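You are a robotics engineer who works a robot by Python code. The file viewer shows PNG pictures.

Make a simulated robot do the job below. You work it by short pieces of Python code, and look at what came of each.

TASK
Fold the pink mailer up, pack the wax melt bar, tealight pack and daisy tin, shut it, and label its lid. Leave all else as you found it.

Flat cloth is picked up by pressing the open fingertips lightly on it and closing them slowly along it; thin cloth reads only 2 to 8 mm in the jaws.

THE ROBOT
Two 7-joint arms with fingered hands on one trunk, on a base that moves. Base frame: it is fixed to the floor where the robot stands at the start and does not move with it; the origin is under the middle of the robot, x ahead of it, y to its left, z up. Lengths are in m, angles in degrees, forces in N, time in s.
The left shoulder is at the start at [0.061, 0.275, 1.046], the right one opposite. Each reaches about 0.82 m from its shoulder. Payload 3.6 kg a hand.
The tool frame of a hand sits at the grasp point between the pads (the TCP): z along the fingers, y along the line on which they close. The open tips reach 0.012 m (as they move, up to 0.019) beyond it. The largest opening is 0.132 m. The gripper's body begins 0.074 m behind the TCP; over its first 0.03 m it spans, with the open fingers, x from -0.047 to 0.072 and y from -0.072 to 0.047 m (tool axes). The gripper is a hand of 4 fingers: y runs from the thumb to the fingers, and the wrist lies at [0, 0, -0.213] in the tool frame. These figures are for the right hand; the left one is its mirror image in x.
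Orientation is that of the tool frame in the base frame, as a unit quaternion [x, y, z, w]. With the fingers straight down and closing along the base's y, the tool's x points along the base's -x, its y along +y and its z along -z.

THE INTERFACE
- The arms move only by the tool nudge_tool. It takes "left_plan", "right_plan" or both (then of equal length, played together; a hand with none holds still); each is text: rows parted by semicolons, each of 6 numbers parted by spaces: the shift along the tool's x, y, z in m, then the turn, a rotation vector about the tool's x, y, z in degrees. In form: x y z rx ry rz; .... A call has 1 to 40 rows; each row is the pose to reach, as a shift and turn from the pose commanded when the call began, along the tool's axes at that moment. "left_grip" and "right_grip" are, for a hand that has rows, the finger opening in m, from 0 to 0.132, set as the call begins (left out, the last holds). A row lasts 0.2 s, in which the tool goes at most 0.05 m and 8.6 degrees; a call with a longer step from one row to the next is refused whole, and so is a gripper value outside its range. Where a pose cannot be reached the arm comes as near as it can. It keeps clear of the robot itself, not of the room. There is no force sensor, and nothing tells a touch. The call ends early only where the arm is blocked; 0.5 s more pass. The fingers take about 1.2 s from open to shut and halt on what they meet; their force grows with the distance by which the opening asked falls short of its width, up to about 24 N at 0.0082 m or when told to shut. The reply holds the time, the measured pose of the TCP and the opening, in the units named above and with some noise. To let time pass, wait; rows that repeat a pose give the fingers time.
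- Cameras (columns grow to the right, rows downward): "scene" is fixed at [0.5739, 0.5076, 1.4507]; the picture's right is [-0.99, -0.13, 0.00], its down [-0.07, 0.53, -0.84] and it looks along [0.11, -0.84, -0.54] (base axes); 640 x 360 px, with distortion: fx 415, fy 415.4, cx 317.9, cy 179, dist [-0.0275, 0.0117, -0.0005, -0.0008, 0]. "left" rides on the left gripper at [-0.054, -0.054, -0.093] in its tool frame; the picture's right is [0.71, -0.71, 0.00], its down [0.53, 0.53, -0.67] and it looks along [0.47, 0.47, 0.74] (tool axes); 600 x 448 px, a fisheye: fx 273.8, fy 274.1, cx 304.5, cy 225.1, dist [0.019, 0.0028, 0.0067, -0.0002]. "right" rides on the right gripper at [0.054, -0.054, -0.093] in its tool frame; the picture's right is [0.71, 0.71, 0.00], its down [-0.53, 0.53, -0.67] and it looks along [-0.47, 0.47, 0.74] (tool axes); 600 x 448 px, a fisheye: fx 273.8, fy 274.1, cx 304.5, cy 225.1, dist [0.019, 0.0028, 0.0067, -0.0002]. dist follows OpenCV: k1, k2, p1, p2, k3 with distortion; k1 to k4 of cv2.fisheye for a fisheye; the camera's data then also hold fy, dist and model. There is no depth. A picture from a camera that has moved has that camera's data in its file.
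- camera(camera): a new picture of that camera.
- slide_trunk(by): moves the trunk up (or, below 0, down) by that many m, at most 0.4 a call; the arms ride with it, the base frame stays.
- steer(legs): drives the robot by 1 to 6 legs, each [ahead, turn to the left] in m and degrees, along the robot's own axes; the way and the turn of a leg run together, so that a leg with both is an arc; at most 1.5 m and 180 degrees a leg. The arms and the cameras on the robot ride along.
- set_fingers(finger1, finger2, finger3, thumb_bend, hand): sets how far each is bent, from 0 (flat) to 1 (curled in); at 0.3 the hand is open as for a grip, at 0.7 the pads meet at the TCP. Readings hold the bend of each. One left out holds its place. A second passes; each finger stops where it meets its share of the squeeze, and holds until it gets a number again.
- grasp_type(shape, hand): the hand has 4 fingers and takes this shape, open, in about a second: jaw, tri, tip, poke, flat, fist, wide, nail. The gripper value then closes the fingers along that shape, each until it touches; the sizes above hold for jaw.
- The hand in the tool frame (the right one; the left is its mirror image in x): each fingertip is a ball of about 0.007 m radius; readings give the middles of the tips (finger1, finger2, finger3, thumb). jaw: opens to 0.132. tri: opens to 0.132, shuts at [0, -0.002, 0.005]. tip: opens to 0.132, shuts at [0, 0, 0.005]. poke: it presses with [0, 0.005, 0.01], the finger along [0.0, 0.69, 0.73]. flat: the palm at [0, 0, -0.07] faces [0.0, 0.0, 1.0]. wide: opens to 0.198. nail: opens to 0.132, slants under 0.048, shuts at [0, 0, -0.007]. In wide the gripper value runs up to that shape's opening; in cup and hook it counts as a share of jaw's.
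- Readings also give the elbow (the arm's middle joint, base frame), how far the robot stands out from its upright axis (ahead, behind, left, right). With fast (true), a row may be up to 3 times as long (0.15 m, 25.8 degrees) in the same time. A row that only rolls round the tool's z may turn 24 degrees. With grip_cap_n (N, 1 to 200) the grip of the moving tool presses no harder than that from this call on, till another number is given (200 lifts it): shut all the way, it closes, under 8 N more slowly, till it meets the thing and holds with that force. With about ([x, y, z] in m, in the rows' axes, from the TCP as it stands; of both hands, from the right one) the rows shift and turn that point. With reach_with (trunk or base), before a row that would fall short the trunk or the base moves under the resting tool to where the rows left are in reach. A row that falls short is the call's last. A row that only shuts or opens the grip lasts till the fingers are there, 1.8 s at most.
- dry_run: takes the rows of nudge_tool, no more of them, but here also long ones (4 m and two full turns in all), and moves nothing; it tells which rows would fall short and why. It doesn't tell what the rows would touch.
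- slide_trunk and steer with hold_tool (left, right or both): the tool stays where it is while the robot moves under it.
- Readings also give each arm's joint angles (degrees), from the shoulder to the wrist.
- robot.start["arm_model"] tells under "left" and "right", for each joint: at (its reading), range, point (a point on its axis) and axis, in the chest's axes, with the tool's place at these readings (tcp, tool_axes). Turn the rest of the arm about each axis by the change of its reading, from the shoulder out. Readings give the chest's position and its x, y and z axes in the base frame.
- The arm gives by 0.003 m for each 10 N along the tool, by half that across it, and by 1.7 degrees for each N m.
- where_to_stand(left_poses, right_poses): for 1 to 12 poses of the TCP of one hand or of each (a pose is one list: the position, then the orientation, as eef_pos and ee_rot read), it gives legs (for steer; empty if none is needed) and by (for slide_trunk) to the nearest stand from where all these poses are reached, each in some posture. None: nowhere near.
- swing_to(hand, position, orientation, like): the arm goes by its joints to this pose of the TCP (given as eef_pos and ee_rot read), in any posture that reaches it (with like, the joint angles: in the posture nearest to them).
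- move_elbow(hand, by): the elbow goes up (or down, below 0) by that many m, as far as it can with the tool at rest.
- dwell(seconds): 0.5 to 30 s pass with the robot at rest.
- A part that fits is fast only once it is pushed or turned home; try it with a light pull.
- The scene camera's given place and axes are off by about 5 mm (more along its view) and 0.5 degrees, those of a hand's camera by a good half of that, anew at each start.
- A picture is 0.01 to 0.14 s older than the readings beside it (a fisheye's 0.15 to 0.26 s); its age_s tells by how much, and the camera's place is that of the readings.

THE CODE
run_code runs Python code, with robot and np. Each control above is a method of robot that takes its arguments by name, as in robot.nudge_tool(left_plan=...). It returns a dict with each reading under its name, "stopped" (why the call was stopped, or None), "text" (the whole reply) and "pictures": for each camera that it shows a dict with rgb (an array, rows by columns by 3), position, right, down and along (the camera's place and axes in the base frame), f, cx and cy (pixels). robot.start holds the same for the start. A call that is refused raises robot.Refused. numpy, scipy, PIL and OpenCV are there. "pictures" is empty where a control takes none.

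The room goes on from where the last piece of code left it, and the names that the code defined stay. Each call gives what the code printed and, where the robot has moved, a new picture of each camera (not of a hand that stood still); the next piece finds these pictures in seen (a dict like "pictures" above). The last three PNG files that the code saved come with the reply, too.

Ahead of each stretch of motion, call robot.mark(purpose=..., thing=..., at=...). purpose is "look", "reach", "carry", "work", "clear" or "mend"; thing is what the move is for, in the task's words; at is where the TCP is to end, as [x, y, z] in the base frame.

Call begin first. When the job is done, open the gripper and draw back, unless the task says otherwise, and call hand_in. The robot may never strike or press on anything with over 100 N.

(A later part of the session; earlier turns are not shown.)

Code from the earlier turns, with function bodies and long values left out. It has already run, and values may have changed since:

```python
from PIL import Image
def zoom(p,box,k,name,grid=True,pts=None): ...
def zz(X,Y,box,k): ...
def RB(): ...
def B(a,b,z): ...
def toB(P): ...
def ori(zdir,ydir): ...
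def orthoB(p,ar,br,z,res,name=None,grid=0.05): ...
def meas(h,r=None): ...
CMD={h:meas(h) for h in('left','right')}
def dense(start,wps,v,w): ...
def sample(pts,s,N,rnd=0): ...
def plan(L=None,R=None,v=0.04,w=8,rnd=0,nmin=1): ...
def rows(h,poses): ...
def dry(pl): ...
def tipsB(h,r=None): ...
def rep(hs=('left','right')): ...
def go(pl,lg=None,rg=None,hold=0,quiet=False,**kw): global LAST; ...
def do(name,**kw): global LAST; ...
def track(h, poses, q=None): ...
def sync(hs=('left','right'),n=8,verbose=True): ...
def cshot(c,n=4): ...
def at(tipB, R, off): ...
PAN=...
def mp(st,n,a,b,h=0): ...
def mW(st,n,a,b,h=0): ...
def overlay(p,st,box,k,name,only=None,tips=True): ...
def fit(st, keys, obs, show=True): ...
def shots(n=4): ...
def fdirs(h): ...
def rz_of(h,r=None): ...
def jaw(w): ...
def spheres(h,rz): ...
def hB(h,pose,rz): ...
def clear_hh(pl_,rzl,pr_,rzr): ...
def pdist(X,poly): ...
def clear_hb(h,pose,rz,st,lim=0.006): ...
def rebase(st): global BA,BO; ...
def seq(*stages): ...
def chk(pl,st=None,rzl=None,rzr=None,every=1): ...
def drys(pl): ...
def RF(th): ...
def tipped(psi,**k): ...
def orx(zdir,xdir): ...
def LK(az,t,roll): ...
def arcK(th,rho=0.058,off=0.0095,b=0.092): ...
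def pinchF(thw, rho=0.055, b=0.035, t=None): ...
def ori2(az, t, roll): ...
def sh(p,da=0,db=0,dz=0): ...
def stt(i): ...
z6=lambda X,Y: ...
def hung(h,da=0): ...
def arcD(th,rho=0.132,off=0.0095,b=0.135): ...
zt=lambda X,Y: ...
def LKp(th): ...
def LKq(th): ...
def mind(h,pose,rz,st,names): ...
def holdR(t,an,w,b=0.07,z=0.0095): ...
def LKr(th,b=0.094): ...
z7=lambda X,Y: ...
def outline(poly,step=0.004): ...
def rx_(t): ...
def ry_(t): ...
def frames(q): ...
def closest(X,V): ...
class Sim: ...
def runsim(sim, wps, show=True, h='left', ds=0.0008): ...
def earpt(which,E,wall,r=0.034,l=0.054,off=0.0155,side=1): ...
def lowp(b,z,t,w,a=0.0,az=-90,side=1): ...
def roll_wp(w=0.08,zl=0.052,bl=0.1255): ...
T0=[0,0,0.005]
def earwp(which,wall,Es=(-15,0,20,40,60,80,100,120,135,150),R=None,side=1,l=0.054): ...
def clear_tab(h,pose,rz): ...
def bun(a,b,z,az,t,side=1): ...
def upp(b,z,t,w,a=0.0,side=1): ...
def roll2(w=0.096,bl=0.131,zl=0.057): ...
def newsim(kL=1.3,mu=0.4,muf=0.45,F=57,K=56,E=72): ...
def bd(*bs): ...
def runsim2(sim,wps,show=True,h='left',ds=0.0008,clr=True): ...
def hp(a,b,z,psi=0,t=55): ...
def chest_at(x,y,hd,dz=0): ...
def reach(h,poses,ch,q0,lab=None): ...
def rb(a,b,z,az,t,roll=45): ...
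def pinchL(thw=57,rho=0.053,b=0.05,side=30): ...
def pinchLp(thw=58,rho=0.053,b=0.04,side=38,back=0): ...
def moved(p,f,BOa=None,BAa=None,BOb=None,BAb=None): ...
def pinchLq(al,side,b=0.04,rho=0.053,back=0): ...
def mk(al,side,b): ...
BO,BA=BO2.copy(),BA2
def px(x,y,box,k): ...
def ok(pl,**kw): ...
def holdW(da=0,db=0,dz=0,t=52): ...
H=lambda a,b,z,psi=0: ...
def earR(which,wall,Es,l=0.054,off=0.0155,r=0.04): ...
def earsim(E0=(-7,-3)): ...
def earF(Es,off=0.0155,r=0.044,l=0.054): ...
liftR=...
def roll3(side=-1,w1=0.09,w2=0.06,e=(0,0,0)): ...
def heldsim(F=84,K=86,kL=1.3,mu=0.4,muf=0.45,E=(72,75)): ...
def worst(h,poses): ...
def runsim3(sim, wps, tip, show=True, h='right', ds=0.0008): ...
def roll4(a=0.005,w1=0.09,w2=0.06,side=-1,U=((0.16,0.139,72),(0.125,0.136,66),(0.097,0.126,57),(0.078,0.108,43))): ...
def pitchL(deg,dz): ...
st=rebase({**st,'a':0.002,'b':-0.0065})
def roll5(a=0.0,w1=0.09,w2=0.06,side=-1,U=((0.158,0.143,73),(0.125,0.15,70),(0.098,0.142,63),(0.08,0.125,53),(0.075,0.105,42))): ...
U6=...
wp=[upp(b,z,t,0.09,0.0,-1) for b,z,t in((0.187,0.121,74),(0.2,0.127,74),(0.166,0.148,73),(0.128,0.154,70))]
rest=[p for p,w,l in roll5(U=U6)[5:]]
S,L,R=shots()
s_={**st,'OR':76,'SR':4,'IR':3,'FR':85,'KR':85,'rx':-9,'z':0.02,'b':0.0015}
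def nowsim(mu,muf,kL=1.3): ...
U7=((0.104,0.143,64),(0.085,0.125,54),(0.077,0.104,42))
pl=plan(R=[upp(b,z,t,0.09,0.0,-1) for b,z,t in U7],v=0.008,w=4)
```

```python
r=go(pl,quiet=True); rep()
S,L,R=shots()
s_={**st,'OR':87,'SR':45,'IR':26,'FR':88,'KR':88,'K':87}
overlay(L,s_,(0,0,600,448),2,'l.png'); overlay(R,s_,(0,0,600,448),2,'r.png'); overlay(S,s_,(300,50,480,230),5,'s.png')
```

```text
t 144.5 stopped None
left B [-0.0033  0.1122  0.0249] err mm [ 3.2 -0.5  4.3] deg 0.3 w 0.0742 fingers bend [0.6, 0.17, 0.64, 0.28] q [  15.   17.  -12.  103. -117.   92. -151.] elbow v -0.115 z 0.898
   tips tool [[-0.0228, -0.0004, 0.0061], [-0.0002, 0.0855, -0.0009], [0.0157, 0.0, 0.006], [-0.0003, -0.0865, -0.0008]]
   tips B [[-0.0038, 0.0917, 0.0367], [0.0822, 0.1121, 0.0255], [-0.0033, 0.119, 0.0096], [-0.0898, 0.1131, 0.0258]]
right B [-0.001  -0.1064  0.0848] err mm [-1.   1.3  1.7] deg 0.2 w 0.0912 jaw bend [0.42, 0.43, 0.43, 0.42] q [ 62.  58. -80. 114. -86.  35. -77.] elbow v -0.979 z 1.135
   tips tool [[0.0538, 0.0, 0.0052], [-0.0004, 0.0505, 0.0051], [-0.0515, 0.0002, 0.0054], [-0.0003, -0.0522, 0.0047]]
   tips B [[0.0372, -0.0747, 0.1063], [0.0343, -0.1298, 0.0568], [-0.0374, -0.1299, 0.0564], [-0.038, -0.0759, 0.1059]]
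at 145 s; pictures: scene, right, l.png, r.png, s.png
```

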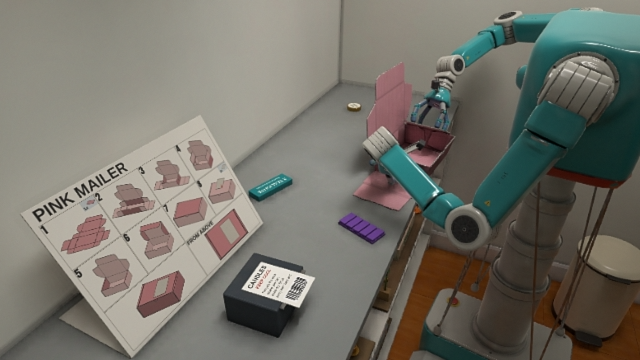

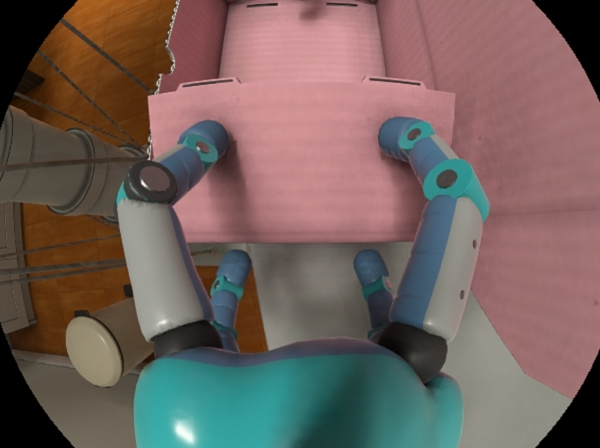

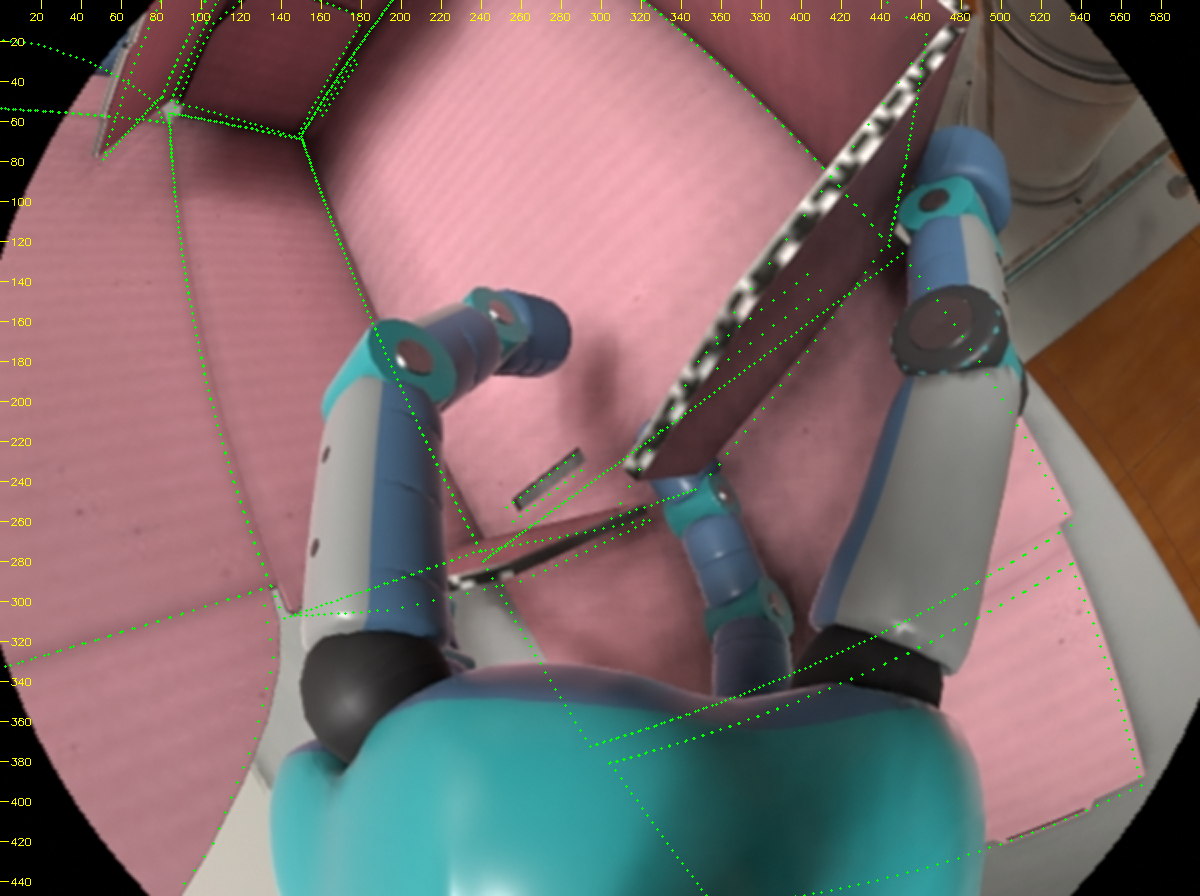

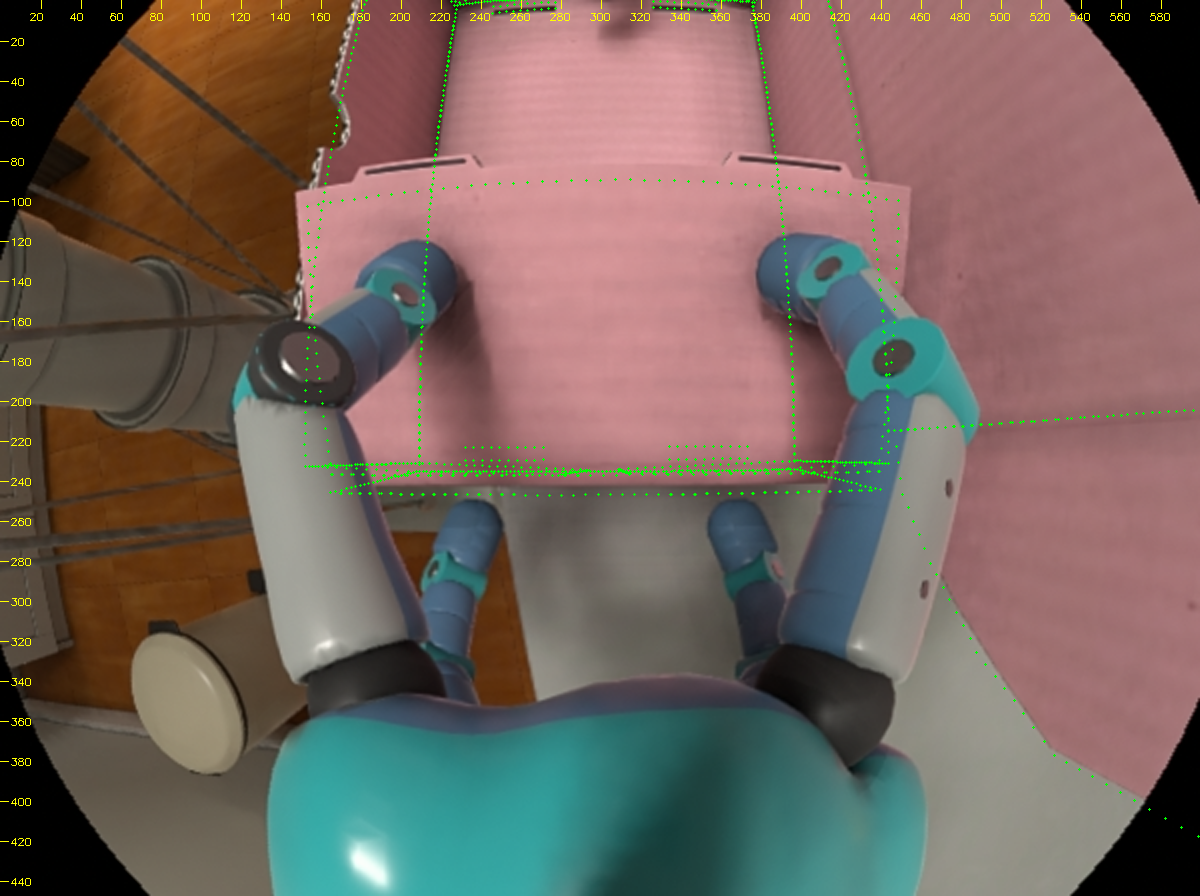

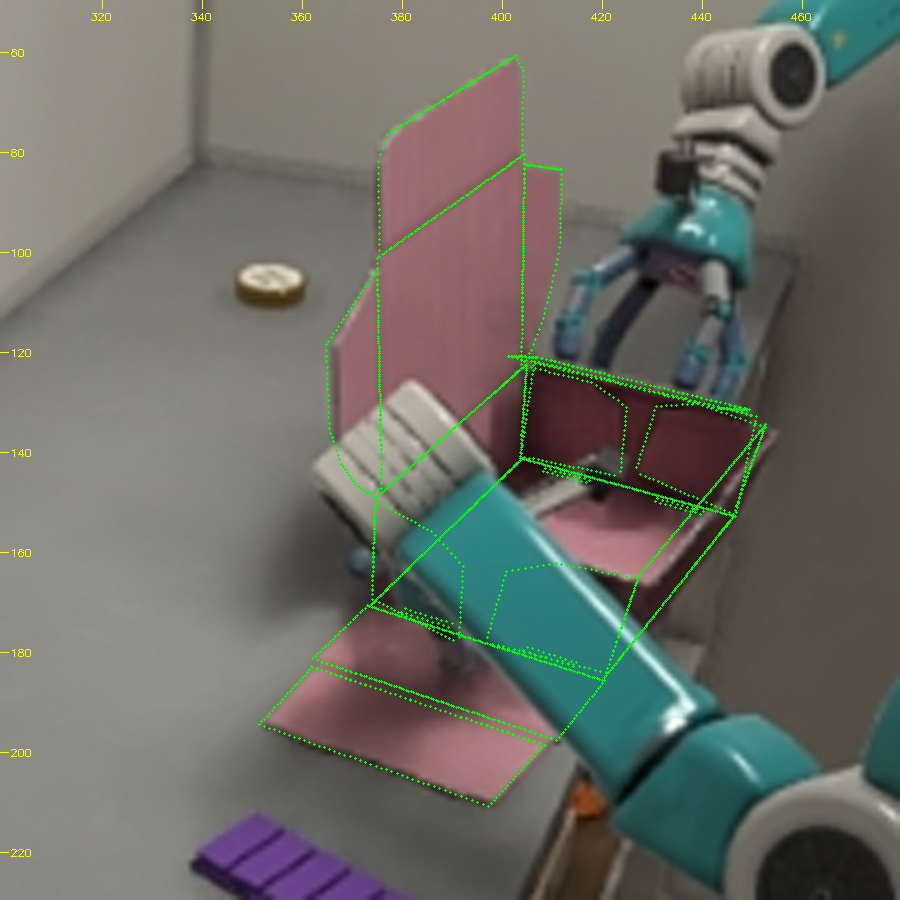

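```python
import inspect
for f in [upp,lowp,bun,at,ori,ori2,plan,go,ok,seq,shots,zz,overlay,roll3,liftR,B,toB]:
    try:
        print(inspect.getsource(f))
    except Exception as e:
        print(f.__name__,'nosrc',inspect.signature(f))
print(BO,BA,st)
print(CMD)
S,L,R=shots()
from PIL import Image
Image.fromarray(S['rgb']).save('s.png');Image.fromarray(L['rgb']).save('l.png');Image.fromarray(R['rgb']).save('r.png')
```

```text
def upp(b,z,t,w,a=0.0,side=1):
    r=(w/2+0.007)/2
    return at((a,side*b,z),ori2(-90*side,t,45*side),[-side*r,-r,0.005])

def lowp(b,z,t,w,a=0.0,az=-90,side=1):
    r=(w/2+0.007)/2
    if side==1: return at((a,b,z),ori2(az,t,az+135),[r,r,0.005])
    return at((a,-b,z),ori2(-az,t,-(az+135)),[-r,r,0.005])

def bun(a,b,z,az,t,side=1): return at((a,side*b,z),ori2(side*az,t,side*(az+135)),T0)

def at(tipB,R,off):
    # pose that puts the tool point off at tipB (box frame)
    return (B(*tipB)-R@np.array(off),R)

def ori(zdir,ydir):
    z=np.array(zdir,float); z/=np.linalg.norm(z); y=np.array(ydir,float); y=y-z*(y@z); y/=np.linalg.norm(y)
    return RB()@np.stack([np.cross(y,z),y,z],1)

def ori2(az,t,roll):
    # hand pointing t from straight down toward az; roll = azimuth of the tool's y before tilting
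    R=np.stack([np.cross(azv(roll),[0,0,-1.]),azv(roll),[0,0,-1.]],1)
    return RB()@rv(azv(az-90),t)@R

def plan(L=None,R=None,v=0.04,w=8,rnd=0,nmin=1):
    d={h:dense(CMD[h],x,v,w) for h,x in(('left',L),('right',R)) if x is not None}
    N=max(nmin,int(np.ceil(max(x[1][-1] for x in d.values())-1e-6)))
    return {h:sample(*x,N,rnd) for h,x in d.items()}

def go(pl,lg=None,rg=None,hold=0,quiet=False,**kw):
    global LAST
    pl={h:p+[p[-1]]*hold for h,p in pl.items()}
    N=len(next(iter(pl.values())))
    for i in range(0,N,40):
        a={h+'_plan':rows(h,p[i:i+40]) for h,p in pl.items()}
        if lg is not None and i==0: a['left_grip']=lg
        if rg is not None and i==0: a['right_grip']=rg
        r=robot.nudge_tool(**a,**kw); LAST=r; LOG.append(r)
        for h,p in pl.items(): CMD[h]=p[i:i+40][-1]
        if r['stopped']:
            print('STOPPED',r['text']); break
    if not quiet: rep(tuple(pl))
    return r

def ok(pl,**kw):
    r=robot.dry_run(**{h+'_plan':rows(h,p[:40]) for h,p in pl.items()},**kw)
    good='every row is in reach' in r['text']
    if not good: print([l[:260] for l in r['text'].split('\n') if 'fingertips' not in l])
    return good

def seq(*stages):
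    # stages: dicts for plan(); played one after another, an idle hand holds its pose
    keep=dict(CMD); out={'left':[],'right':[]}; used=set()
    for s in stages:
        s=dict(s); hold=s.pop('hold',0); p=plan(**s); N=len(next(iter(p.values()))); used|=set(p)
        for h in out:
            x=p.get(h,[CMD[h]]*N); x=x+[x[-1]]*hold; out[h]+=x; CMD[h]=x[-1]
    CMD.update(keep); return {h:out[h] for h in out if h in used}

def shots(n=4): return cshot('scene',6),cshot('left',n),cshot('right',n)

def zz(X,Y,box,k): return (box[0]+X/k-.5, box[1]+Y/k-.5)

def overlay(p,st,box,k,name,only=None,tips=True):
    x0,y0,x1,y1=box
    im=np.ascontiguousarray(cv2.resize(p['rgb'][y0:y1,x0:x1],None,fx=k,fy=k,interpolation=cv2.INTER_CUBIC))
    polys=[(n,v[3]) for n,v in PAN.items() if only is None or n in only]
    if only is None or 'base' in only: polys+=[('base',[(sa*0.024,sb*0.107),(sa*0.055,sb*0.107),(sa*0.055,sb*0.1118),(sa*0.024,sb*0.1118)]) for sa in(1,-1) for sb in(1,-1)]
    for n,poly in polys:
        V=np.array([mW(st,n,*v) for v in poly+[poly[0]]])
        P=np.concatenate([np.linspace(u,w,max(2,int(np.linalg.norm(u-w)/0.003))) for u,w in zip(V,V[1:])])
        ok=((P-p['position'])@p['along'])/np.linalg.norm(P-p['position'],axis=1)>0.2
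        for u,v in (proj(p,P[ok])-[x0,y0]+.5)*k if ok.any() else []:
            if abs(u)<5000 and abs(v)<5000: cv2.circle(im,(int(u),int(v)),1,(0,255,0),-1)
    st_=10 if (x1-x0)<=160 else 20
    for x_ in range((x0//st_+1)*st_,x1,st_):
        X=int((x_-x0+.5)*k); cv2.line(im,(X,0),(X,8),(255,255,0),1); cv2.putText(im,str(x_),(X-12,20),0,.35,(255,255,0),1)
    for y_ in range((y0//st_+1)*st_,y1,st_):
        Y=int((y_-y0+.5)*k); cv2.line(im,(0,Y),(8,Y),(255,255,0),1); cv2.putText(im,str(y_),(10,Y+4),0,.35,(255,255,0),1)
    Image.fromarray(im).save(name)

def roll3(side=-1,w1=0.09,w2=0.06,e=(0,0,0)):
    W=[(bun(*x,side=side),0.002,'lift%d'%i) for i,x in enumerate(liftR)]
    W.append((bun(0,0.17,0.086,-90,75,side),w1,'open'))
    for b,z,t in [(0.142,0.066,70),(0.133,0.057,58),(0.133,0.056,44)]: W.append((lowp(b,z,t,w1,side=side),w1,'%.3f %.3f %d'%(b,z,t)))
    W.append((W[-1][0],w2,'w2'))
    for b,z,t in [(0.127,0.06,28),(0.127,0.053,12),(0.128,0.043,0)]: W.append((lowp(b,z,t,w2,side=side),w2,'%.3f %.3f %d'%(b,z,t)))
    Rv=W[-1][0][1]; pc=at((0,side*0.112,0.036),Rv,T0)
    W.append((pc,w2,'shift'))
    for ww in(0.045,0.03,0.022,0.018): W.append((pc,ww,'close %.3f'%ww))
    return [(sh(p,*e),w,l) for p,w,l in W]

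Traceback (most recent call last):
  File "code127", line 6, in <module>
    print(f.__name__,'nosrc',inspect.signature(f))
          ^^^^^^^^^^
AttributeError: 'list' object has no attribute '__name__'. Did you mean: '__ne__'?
at 145 s; pictures: none, as the robot has not moved
```

```python
print(liftR)
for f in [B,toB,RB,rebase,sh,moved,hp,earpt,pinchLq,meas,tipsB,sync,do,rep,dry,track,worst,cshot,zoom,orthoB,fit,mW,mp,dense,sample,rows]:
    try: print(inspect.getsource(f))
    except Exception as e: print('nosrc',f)
print(BO,BA,st)
S,L,R=shots()
from PIL import Image
Image.fromarray(S['rgb']).save('s.png');Image.fromarray(L['rgb']).save('l.png');Image.fromarray(R['rgb']).save('r.png')
```

```text
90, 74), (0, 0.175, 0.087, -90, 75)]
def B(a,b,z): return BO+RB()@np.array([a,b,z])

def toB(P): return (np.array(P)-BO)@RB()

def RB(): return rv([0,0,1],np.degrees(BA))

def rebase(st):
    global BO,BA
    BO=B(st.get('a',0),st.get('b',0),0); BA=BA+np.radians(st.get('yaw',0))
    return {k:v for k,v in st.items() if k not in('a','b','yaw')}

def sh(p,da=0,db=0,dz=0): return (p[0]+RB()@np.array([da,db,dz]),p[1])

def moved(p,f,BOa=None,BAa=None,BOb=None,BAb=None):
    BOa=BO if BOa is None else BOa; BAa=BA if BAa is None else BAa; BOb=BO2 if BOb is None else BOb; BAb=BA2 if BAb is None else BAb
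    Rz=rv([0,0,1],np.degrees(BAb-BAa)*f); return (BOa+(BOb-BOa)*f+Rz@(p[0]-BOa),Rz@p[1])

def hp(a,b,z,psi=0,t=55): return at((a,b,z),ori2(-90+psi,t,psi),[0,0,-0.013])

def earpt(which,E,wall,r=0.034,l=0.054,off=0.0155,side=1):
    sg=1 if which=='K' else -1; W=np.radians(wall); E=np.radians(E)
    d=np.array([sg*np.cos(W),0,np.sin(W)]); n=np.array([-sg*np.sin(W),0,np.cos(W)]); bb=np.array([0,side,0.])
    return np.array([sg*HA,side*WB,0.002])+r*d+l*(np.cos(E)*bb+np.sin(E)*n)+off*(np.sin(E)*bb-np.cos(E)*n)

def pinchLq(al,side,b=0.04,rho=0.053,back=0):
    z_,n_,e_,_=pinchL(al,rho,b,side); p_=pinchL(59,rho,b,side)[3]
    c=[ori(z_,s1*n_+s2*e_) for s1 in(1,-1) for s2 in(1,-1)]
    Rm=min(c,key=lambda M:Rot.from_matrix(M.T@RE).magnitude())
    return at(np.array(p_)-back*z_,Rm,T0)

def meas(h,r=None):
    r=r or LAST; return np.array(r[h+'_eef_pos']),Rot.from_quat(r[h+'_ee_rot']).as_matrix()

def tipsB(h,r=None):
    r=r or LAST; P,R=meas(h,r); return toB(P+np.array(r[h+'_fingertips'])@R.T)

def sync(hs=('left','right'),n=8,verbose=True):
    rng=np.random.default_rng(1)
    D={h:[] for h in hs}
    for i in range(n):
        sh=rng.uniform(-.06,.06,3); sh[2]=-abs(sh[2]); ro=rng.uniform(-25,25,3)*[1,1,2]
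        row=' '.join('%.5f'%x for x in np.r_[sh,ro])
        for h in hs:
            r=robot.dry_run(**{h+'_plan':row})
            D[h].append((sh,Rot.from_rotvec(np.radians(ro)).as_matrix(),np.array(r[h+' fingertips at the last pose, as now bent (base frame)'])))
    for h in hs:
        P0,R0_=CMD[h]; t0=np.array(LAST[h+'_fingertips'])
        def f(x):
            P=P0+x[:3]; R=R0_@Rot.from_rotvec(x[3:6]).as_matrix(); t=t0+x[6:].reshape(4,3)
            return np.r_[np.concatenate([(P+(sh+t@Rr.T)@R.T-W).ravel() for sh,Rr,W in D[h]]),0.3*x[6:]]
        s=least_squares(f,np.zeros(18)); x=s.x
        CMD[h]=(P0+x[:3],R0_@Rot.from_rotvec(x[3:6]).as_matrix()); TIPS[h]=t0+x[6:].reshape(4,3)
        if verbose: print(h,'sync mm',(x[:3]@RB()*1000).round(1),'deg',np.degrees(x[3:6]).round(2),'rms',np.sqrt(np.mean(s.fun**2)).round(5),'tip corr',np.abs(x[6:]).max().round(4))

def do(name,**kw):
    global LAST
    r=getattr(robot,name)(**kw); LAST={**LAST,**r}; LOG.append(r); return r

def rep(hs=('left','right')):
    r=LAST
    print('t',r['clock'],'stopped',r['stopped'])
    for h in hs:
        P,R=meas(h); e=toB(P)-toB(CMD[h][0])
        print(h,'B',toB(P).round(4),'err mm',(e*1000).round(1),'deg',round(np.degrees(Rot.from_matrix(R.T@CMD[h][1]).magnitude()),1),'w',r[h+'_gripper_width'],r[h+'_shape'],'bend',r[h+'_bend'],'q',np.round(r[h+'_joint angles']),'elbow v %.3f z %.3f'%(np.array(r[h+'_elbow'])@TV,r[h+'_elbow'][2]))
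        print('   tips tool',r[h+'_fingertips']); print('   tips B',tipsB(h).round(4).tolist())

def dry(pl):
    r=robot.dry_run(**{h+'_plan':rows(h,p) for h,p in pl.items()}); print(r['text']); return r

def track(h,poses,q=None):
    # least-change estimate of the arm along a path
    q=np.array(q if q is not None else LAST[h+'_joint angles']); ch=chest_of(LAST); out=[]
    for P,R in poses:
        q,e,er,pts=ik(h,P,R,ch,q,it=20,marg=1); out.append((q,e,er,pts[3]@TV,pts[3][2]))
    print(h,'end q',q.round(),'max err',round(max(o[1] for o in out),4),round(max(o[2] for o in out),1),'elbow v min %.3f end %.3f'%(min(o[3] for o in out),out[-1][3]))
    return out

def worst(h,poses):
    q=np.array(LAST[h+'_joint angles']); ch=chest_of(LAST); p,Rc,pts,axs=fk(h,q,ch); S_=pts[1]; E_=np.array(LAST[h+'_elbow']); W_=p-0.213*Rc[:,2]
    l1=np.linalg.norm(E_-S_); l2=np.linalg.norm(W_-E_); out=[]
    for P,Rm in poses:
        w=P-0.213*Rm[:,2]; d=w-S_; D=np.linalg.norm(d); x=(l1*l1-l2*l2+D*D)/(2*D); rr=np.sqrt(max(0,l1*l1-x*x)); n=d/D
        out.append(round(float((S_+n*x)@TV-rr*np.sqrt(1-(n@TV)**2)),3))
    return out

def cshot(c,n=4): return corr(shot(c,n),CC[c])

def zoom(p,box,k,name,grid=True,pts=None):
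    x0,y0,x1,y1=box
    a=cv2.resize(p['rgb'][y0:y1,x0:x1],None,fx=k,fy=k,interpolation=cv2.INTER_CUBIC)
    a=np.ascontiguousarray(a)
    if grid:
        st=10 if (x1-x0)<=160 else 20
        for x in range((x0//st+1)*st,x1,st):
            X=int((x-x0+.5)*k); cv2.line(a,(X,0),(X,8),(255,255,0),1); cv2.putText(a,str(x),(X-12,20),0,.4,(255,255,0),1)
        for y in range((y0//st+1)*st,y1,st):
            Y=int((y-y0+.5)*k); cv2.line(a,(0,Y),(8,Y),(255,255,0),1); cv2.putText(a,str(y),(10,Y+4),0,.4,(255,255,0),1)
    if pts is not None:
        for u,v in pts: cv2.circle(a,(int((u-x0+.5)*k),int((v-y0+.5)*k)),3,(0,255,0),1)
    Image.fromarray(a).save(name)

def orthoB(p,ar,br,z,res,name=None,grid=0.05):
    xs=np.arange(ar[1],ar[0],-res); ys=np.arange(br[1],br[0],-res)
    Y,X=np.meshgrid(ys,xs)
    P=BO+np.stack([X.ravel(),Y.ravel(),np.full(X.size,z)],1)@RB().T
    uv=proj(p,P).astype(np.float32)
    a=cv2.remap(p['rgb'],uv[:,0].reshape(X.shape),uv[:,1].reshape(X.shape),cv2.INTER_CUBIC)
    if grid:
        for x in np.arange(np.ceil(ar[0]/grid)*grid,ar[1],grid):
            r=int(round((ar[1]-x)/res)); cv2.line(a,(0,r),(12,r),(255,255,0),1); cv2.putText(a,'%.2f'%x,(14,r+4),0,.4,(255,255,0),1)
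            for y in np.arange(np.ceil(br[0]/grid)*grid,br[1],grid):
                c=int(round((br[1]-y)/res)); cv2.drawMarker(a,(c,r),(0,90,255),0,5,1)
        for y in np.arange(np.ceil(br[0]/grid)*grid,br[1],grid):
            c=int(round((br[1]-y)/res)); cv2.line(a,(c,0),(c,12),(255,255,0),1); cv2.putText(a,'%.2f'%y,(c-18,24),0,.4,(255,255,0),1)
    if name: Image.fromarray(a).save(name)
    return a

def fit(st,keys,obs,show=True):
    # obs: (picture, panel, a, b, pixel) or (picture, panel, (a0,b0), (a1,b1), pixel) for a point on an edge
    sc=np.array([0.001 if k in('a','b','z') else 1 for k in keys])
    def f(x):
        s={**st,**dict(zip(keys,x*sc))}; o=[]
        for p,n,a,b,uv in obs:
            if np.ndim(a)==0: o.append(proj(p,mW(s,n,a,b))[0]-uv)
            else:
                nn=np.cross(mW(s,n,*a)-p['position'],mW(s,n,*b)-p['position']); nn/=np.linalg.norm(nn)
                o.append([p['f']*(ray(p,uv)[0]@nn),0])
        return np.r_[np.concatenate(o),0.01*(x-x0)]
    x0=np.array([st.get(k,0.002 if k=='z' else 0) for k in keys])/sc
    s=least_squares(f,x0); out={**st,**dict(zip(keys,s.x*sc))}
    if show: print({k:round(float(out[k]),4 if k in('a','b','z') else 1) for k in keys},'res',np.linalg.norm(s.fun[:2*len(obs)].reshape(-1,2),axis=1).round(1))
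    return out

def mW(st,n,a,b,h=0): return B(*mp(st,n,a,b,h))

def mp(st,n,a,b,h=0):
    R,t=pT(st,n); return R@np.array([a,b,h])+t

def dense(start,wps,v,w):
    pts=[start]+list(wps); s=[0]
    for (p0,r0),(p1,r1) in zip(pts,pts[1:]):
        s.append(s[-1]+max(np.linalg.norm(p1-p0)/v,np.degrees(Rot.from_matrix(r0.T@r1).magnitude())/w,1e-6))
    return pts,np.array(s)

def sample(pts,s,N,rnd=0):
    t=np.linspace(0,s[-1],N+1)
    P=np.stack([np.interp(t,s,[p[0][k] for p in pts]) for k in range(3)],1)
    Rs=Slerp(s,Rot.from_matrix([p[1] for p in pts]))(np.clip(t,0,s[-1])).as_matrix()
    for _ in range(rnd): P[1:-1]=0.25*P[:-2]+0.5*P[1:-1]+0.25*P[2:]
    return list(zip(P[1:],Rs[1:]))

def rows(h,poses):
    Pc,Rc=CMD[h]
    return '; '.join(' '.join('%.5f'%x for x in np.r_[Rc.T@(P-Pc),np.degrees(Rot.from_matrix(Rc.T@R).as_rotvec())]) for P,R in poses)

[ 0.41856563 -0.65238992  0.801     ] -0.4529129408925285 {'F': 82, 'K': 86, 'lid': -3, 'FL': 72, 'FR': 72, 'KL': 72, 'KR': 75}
at 145 s; pictures: s.png, l.png, r.png
```

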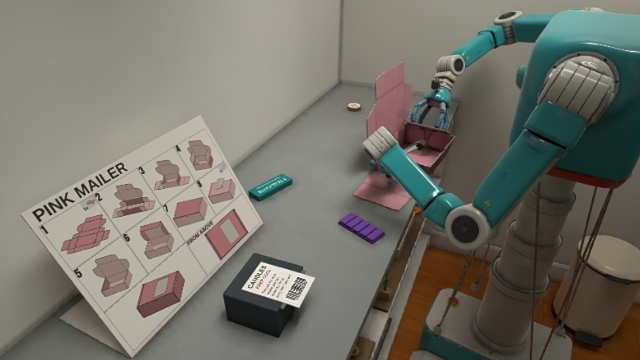

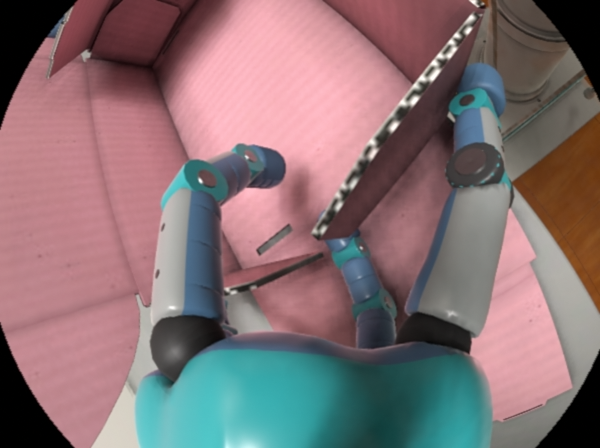

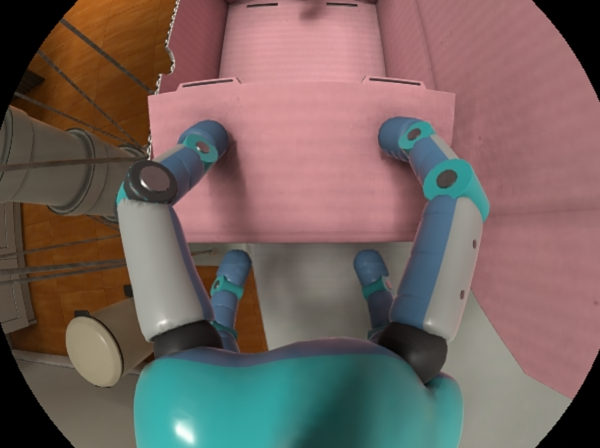

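```python
rep()
W=[lowp(b,z,t,0.06,0,side=-1) for b,z,t in[(0.128,0.059,28),(0.128,0.053,12),(0.128,0.043,0)]]
Rv=W[-1][1]; pc=at((0,-0.112,0.036),Rv,T0)
print([toB(w[0]).round(4) for w in W],toB(pc[0]),toB(CMD['right'][0]))
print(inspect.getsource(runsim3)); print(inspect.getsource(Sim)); print(PAN['IR'],PAN['SR'],PAN['OR'],PAN['F'],PAN['FR'])
print(worst('right',W+[pc]))
zoom(S,(340,50,480,230),5,'z.png')
```

```text
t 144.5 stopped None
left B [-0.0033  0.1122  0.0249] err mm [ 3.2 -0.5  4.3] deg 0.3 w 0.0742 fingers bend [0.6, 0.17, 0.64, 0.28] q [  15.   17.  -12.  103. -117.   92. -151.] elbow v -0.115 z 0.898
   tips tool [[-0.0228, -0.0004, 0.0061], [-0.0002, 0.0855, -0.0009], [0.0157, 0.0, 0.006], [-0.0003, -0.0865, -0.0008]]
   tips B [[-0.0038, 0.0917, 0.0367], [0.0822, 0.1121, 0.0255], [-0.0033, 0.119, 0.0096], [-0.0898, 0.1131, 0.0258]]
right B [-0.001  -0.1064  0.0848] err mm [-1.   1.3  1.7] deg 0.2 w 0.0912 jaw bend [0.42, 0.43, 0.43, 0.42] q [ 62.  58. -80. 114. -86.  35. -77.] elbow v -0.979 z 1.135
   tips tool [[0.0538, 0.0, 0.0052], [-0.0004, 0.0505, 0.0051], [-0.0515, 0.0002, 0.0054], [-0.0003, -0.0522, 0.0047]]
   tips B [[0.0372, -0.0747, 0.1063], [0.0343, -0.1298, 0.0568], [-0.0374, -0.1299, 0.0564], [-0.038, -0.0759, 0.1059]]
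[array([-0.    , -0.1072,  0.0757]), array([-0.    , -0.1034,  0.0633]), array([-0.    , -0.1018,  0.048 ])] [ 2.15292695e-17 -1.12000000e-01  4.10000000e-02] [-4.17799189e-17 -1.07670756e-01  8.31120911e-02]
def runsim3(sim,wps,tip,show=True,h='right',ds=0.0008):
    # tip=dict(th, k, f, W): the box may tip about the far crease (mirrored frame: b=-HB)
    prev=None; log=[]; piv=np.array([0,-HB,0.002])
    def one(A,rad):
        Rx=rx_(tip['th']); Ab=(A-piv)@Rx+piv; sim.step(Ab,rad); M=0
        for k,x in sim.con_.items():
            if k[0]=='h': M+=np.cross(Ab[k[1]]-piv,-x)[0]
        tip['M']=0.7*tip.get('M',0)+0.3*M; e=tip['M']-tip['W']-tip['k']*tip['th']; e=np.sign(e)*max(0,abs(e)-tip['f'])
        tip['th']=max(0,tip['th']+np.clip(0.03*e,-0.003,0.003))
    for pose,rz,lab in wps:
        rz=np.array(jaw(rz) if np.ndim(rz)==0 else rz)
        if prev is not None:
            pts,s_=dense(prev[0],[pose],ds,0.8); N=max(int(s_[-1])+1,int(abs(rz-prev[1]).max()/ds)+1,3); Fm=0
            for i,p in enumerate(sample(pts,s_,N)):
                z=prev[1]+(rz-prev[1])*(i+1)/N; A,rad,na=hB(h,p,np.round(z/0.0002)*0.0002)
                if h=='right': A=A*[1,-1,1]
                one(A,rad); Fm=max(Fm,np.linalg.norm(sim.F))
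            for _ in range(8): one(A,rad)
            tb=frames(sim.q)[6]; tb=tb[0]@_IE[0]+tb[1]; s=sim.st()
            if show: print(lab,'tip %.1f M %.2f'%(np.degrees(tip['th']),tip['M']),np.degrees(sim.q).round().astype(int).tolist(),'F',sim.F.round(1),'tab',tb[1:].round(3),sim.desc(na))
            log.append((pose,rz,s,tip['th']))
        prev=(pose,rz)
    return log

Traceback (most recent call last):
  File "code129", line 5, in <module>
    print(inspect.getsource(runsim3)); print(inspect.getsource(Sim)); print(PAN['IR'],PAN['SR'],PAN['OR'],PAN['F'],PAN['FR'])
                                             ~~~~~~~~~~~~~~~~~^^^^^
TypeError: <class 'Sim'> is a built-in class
at 145 s; pictures: none, as the robot has not moved
```

```python
print(worst('right',W+[pc]))
pl=plan(R=W+[pc],v=0.012,w=5)
print(len(pl['right']))
assert ok(pl)
track('right',pl['right'])
robot.mark(purpose='work',thing='roll the right inner wall of the pink mailer',at=list(map(float,pc[0])))
r=go(pl,rg=0.06)
print(r['text'])
S,L,R=shots()
zoom(S,(340,50,480,230),5,'z.png')
```

```text
[-0.955, -0.911, -0.871, -0.879]
10
right end q [  80.   36.  -93.  104. -101.   69.  -48.] max err 0.0 0.0 elbow v min -0.969 end -0.867
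STOPPED clock: 147.3
left_eef_pos: [0.4666, -0.5513, 0.8276]
left_ee_rot: [0.785, 0.488, -0.323, 0.205]
left_gripper_width: 0.0722
left_shape: fingers
left_bend: [0.6, 0.17, 0.65, 0.31]
left_fingertips: [[-0.0228, -0.0004, 0.0061], [-0.0002, 0.0855, -0.0009], [0.0156, 0.0004, 0.0046], [0.0002, -0.0837, 0.0001]]
left_joint angles: [14.8, 17.0, -12.4, 102.8, -117.4, 91.6, -151.5]
left_elbow: [0.3325, -0.2217, 0.8984]
right_eef_pos: [0.3777, -0.7453, 0.8677]
right_ee_rot: [0.986, 0.164, 0.022, -0.021]
right_gripper_width: 0.058
right_shape: jaw
right_bend: [0.52, 0.54, 0.53, 0.52]
right_fingertips: [[0.0371, -0.0003, 0.0049], [-0.0004, 0.0323, 0.0043], [-0.034, 0.0002, 0.0053], [-0.0001, -0.035, 0.0049]]
right_joint angles: [81.7, 38.5, -90.8, 106.5, -98.6, 67.9, -48.3]
right_elbow: [0.2101, -0.9776, 1.1799]
right joints allow a turn about the tool's z of: [240.0, -120.0]
trunk travel left (down, up): [-0.461, 0.215]
robot x, y, heading: [0.0581, -0.4954, -25.1]
stands out: [0.487, 0.26, 0.428, 0.438]
chest position: [0.0629, -0.4955, 1.1839]
chest axes: [[0.9059, -0.423, -0.018], [0.4231, 0.9061, -0.0002], [0.0164, -0.0074, 0.9998]]
stopped in row 10 (right hand): the arm was blocked; the commanded pose is now the measured one
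t 147.3 stopped stopped in row 10 (right hand): the arm was blocked; the commanded pose is now the measured one
right B [ 0.0039 -0.1014  0.0667] err mm [ 3.9 10.6 25.7] deg 3.5 w 0.058 jaw bend [0.52, 0.54, 0.53, 0.52] q [ 82.  38. -91. 106. -99.  68. -48.] elbow v -0.874 z 1.180
   tips tool [[0.0371, -0.0003, 0.0049], [-0.0004, 0.0323, 0.0043], [-0.034, 0.0002, 0.0053], [-0.0001, -0.035, 0.0049]]
   tips B [[0.0301, -0.0748, 0.0637], [0.0265, -0.1243, 0.0613], [-0.02, -0.1252, 0.0597], [-0.0208, -0.0764, 0.063]]
clock: 147.3
left_eef_pos: [0.4666, -0.5513, 0.8276]
left_ee_rot: [0.785, 0.488, -0.323, 0.205]
left_gripper_width: 0.0722
left_shape: fingers
left_bend: [0.6, 0.17, 0.65, 0.31]
left_fingertips: [[-0.0228, -0.0004, 0.0061], [-0.0002, 0.0855, -0.0009], [0.0156, 0.0004, 0.0046], [0.0002, -0.0837, 0.0001]]
left_joint angles: [14.8, 17.0, -12.4, 102.8, -117.4, 91.6, -151.5]
left_elbow: [0.3325, -0.2217, 0.8984]
right_eef_pos: [0.3777, -0.7453, 0.8677]
right_ee_rot: [0.986, 0.164, 0.022, -0.021]
right_gripper_width: 0.058
right_shape: jaw
right_bend: [0.52, 0.54, 0.53, 0.52]
right_fingertips: [[0.0371, -0.0003, 0.0049], [-0.0004, 0.0323, 0.0043], [-0.034, 0.0002, 0.0053], [-0.0001, -0.035, 0.0049]]
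right_joint angles: [81.7, 38.5, -90.8, 106.5, -98.6, 67.9, -48.3]
right_elbow: [0.2101, -0.9776, 1.1799]
right joints allow a turn about the tool's z of: [240.0, -120.0]
trunk travel left (down, up): [-0.461, 0.215]
robot x, y, heading: [0.0581, -0.4954, -25.1]
stands out: [0.487, 0.26, 0.428, 0.438]
chest position: [0.0629, -0.4955, 1.1839]
chest axes: [[0.9059, -0.423, -0.018], [0.4231, 0.9061, -0.0002], [0.0164, -0.0074, 0.9998]]
stopped in row 10 (right hand): the arm was blocked; the commanded pose is now the measured one
at 147 s; pictures: scene, right, z.png
```

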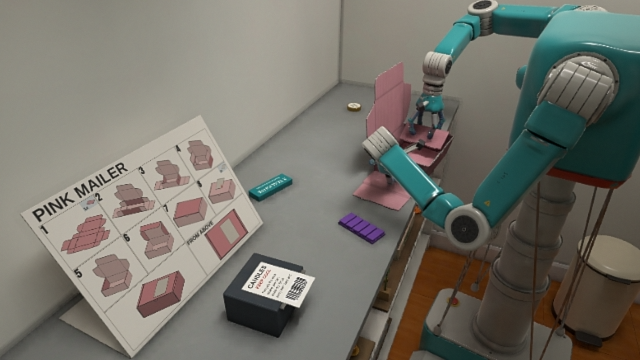

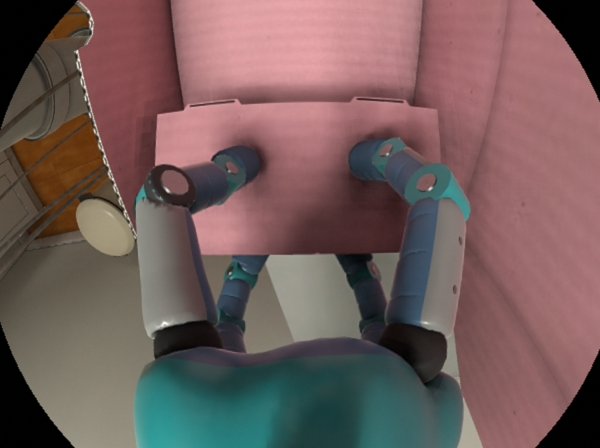

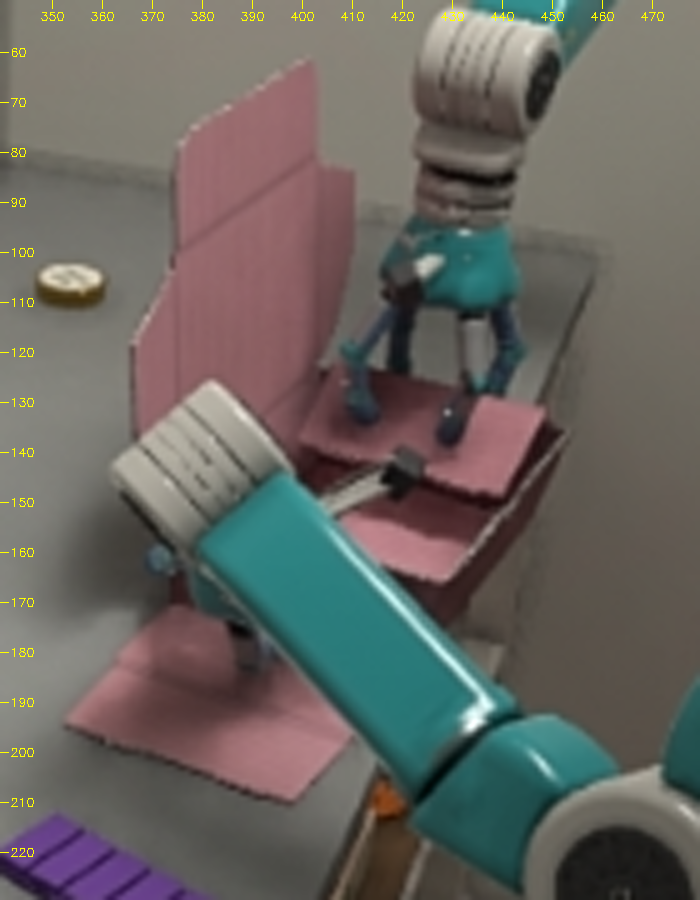

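```python
CMD['right']=meas('right'); sync()
rep()
S,L,R=shots()
st1={**st,'OR':90,'SR':60,'IR':50}
overlay(S,st1,(340,90,480,230),6,'z.png')
zoom(L,(0,0,600,448),2,'l.png'); zoom(R,(0,0,600,448),2,'r.png')
for k in ['F','FR','KR','OR','SR','IR']: print(k,PAN[k])
```

```text
left sync mm [ 3.7 -1.   2.5] deg [-0.38  0.15  0.05] rms 0.00027 tip corr 0.001
right sync mm [-0.7  0.2 -2.3] deg [ 0.15 -0.54 -0.05] rms 0.00023 tip corr 0.0008
t 147.3 stopped stopped in row 10 (right hand): the arm was blocked; the commanded pose is now the measured one
left B [-0.001   0.1119  0.0266] err mm [1.7 0.3 3.5] deg 0.3 w 0.0722 fingers bend [0.6, 0.17, 0.65, 0.31] q [  15.   17.  -12.  103. -117.   92. -152.] elbow v -0.115 z 0.898
   tips tool [[-0.0228, -0.0004, 0.0061], [-0.0002, 0.0855, -0.0009], [0.0156, 0.0004, 0.0046], [0.0002, -0.0837, 0.0001]]
   tips B [[-0.0016, 0.0915, 0.0384], [0.0844, 0.1122, 0.0279], [-0.0005, 0.1197, 0.0123], [-0.0847, 0.1122, 0.0258]]
right B [ 0.0039 -0.1014  0.0667] err mm [ 0.7 -0.2  2.3] deg 0.6 w 0.058 jaw bend [0.52, 0.54, 0.53, 0.52] q [ 82.  38. -91. 106. -99.  68. -48.] elbow v -0.874 z 1.180
   tips tool [[0.0371, -0.0003, 0.0049], [-0.0004, 0.0323, 0.0043], [-0.034, 0.0002, 0.0053], [-0.0001, -0.035, 0.0049]]
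   tips B [[0.0301, -0.0748, 0.0637], [0.0265, -0.1243, 0.0613], [-0.02, -0.1252, 0.0597], [-0.0208, -0.0764, 0.063]]
F ('base', (-0.0742, 0), (0, 1), [(-0.0742, 0.1128), (-0.1453, 0.1128), (-0.1453, -0.1128), (-0.0742, -0.1128)])
FR ('F', (0, -0.1128), (-1, 0), [(-0.0775, -0.1128), (-0.0775, -0.179), (-0.081, -0.1829), (-0.1278, -0.1829), (-0.1407, -0.158), (-0.1435, -0.1128)])
KR ('K', (0, -0.1128), (-1, 0), [(0.0775, -0.1128), (0.0775, -0.179), (0.081, -0.1829), (0.1278, -0.1829), (0.1407, -0.158), (0.1435, -0.1128)])
OR ('base', (0, -0.1163), (-1, 0), [(0.0755, -0.1163), (0.0755, -0.1872), (-0.0755, -0.1872), (-0.0755, -0.1163)])
SR ('OR', (0, -0.1872), (-1, 0), [(0.072, -0.1872), (0.072, -0.195), (-0.072, -0.195), (-0.072, -0.1872)])
IR ('SR', (0, -0.195), (-1, 0), [(0.0715, -0.195), (0.0686, -0.263), (-0.0686, -0.263), (-0.0715, -0.195)])
at 147 s; pictures: scene, z.png, l.png, r.png
```

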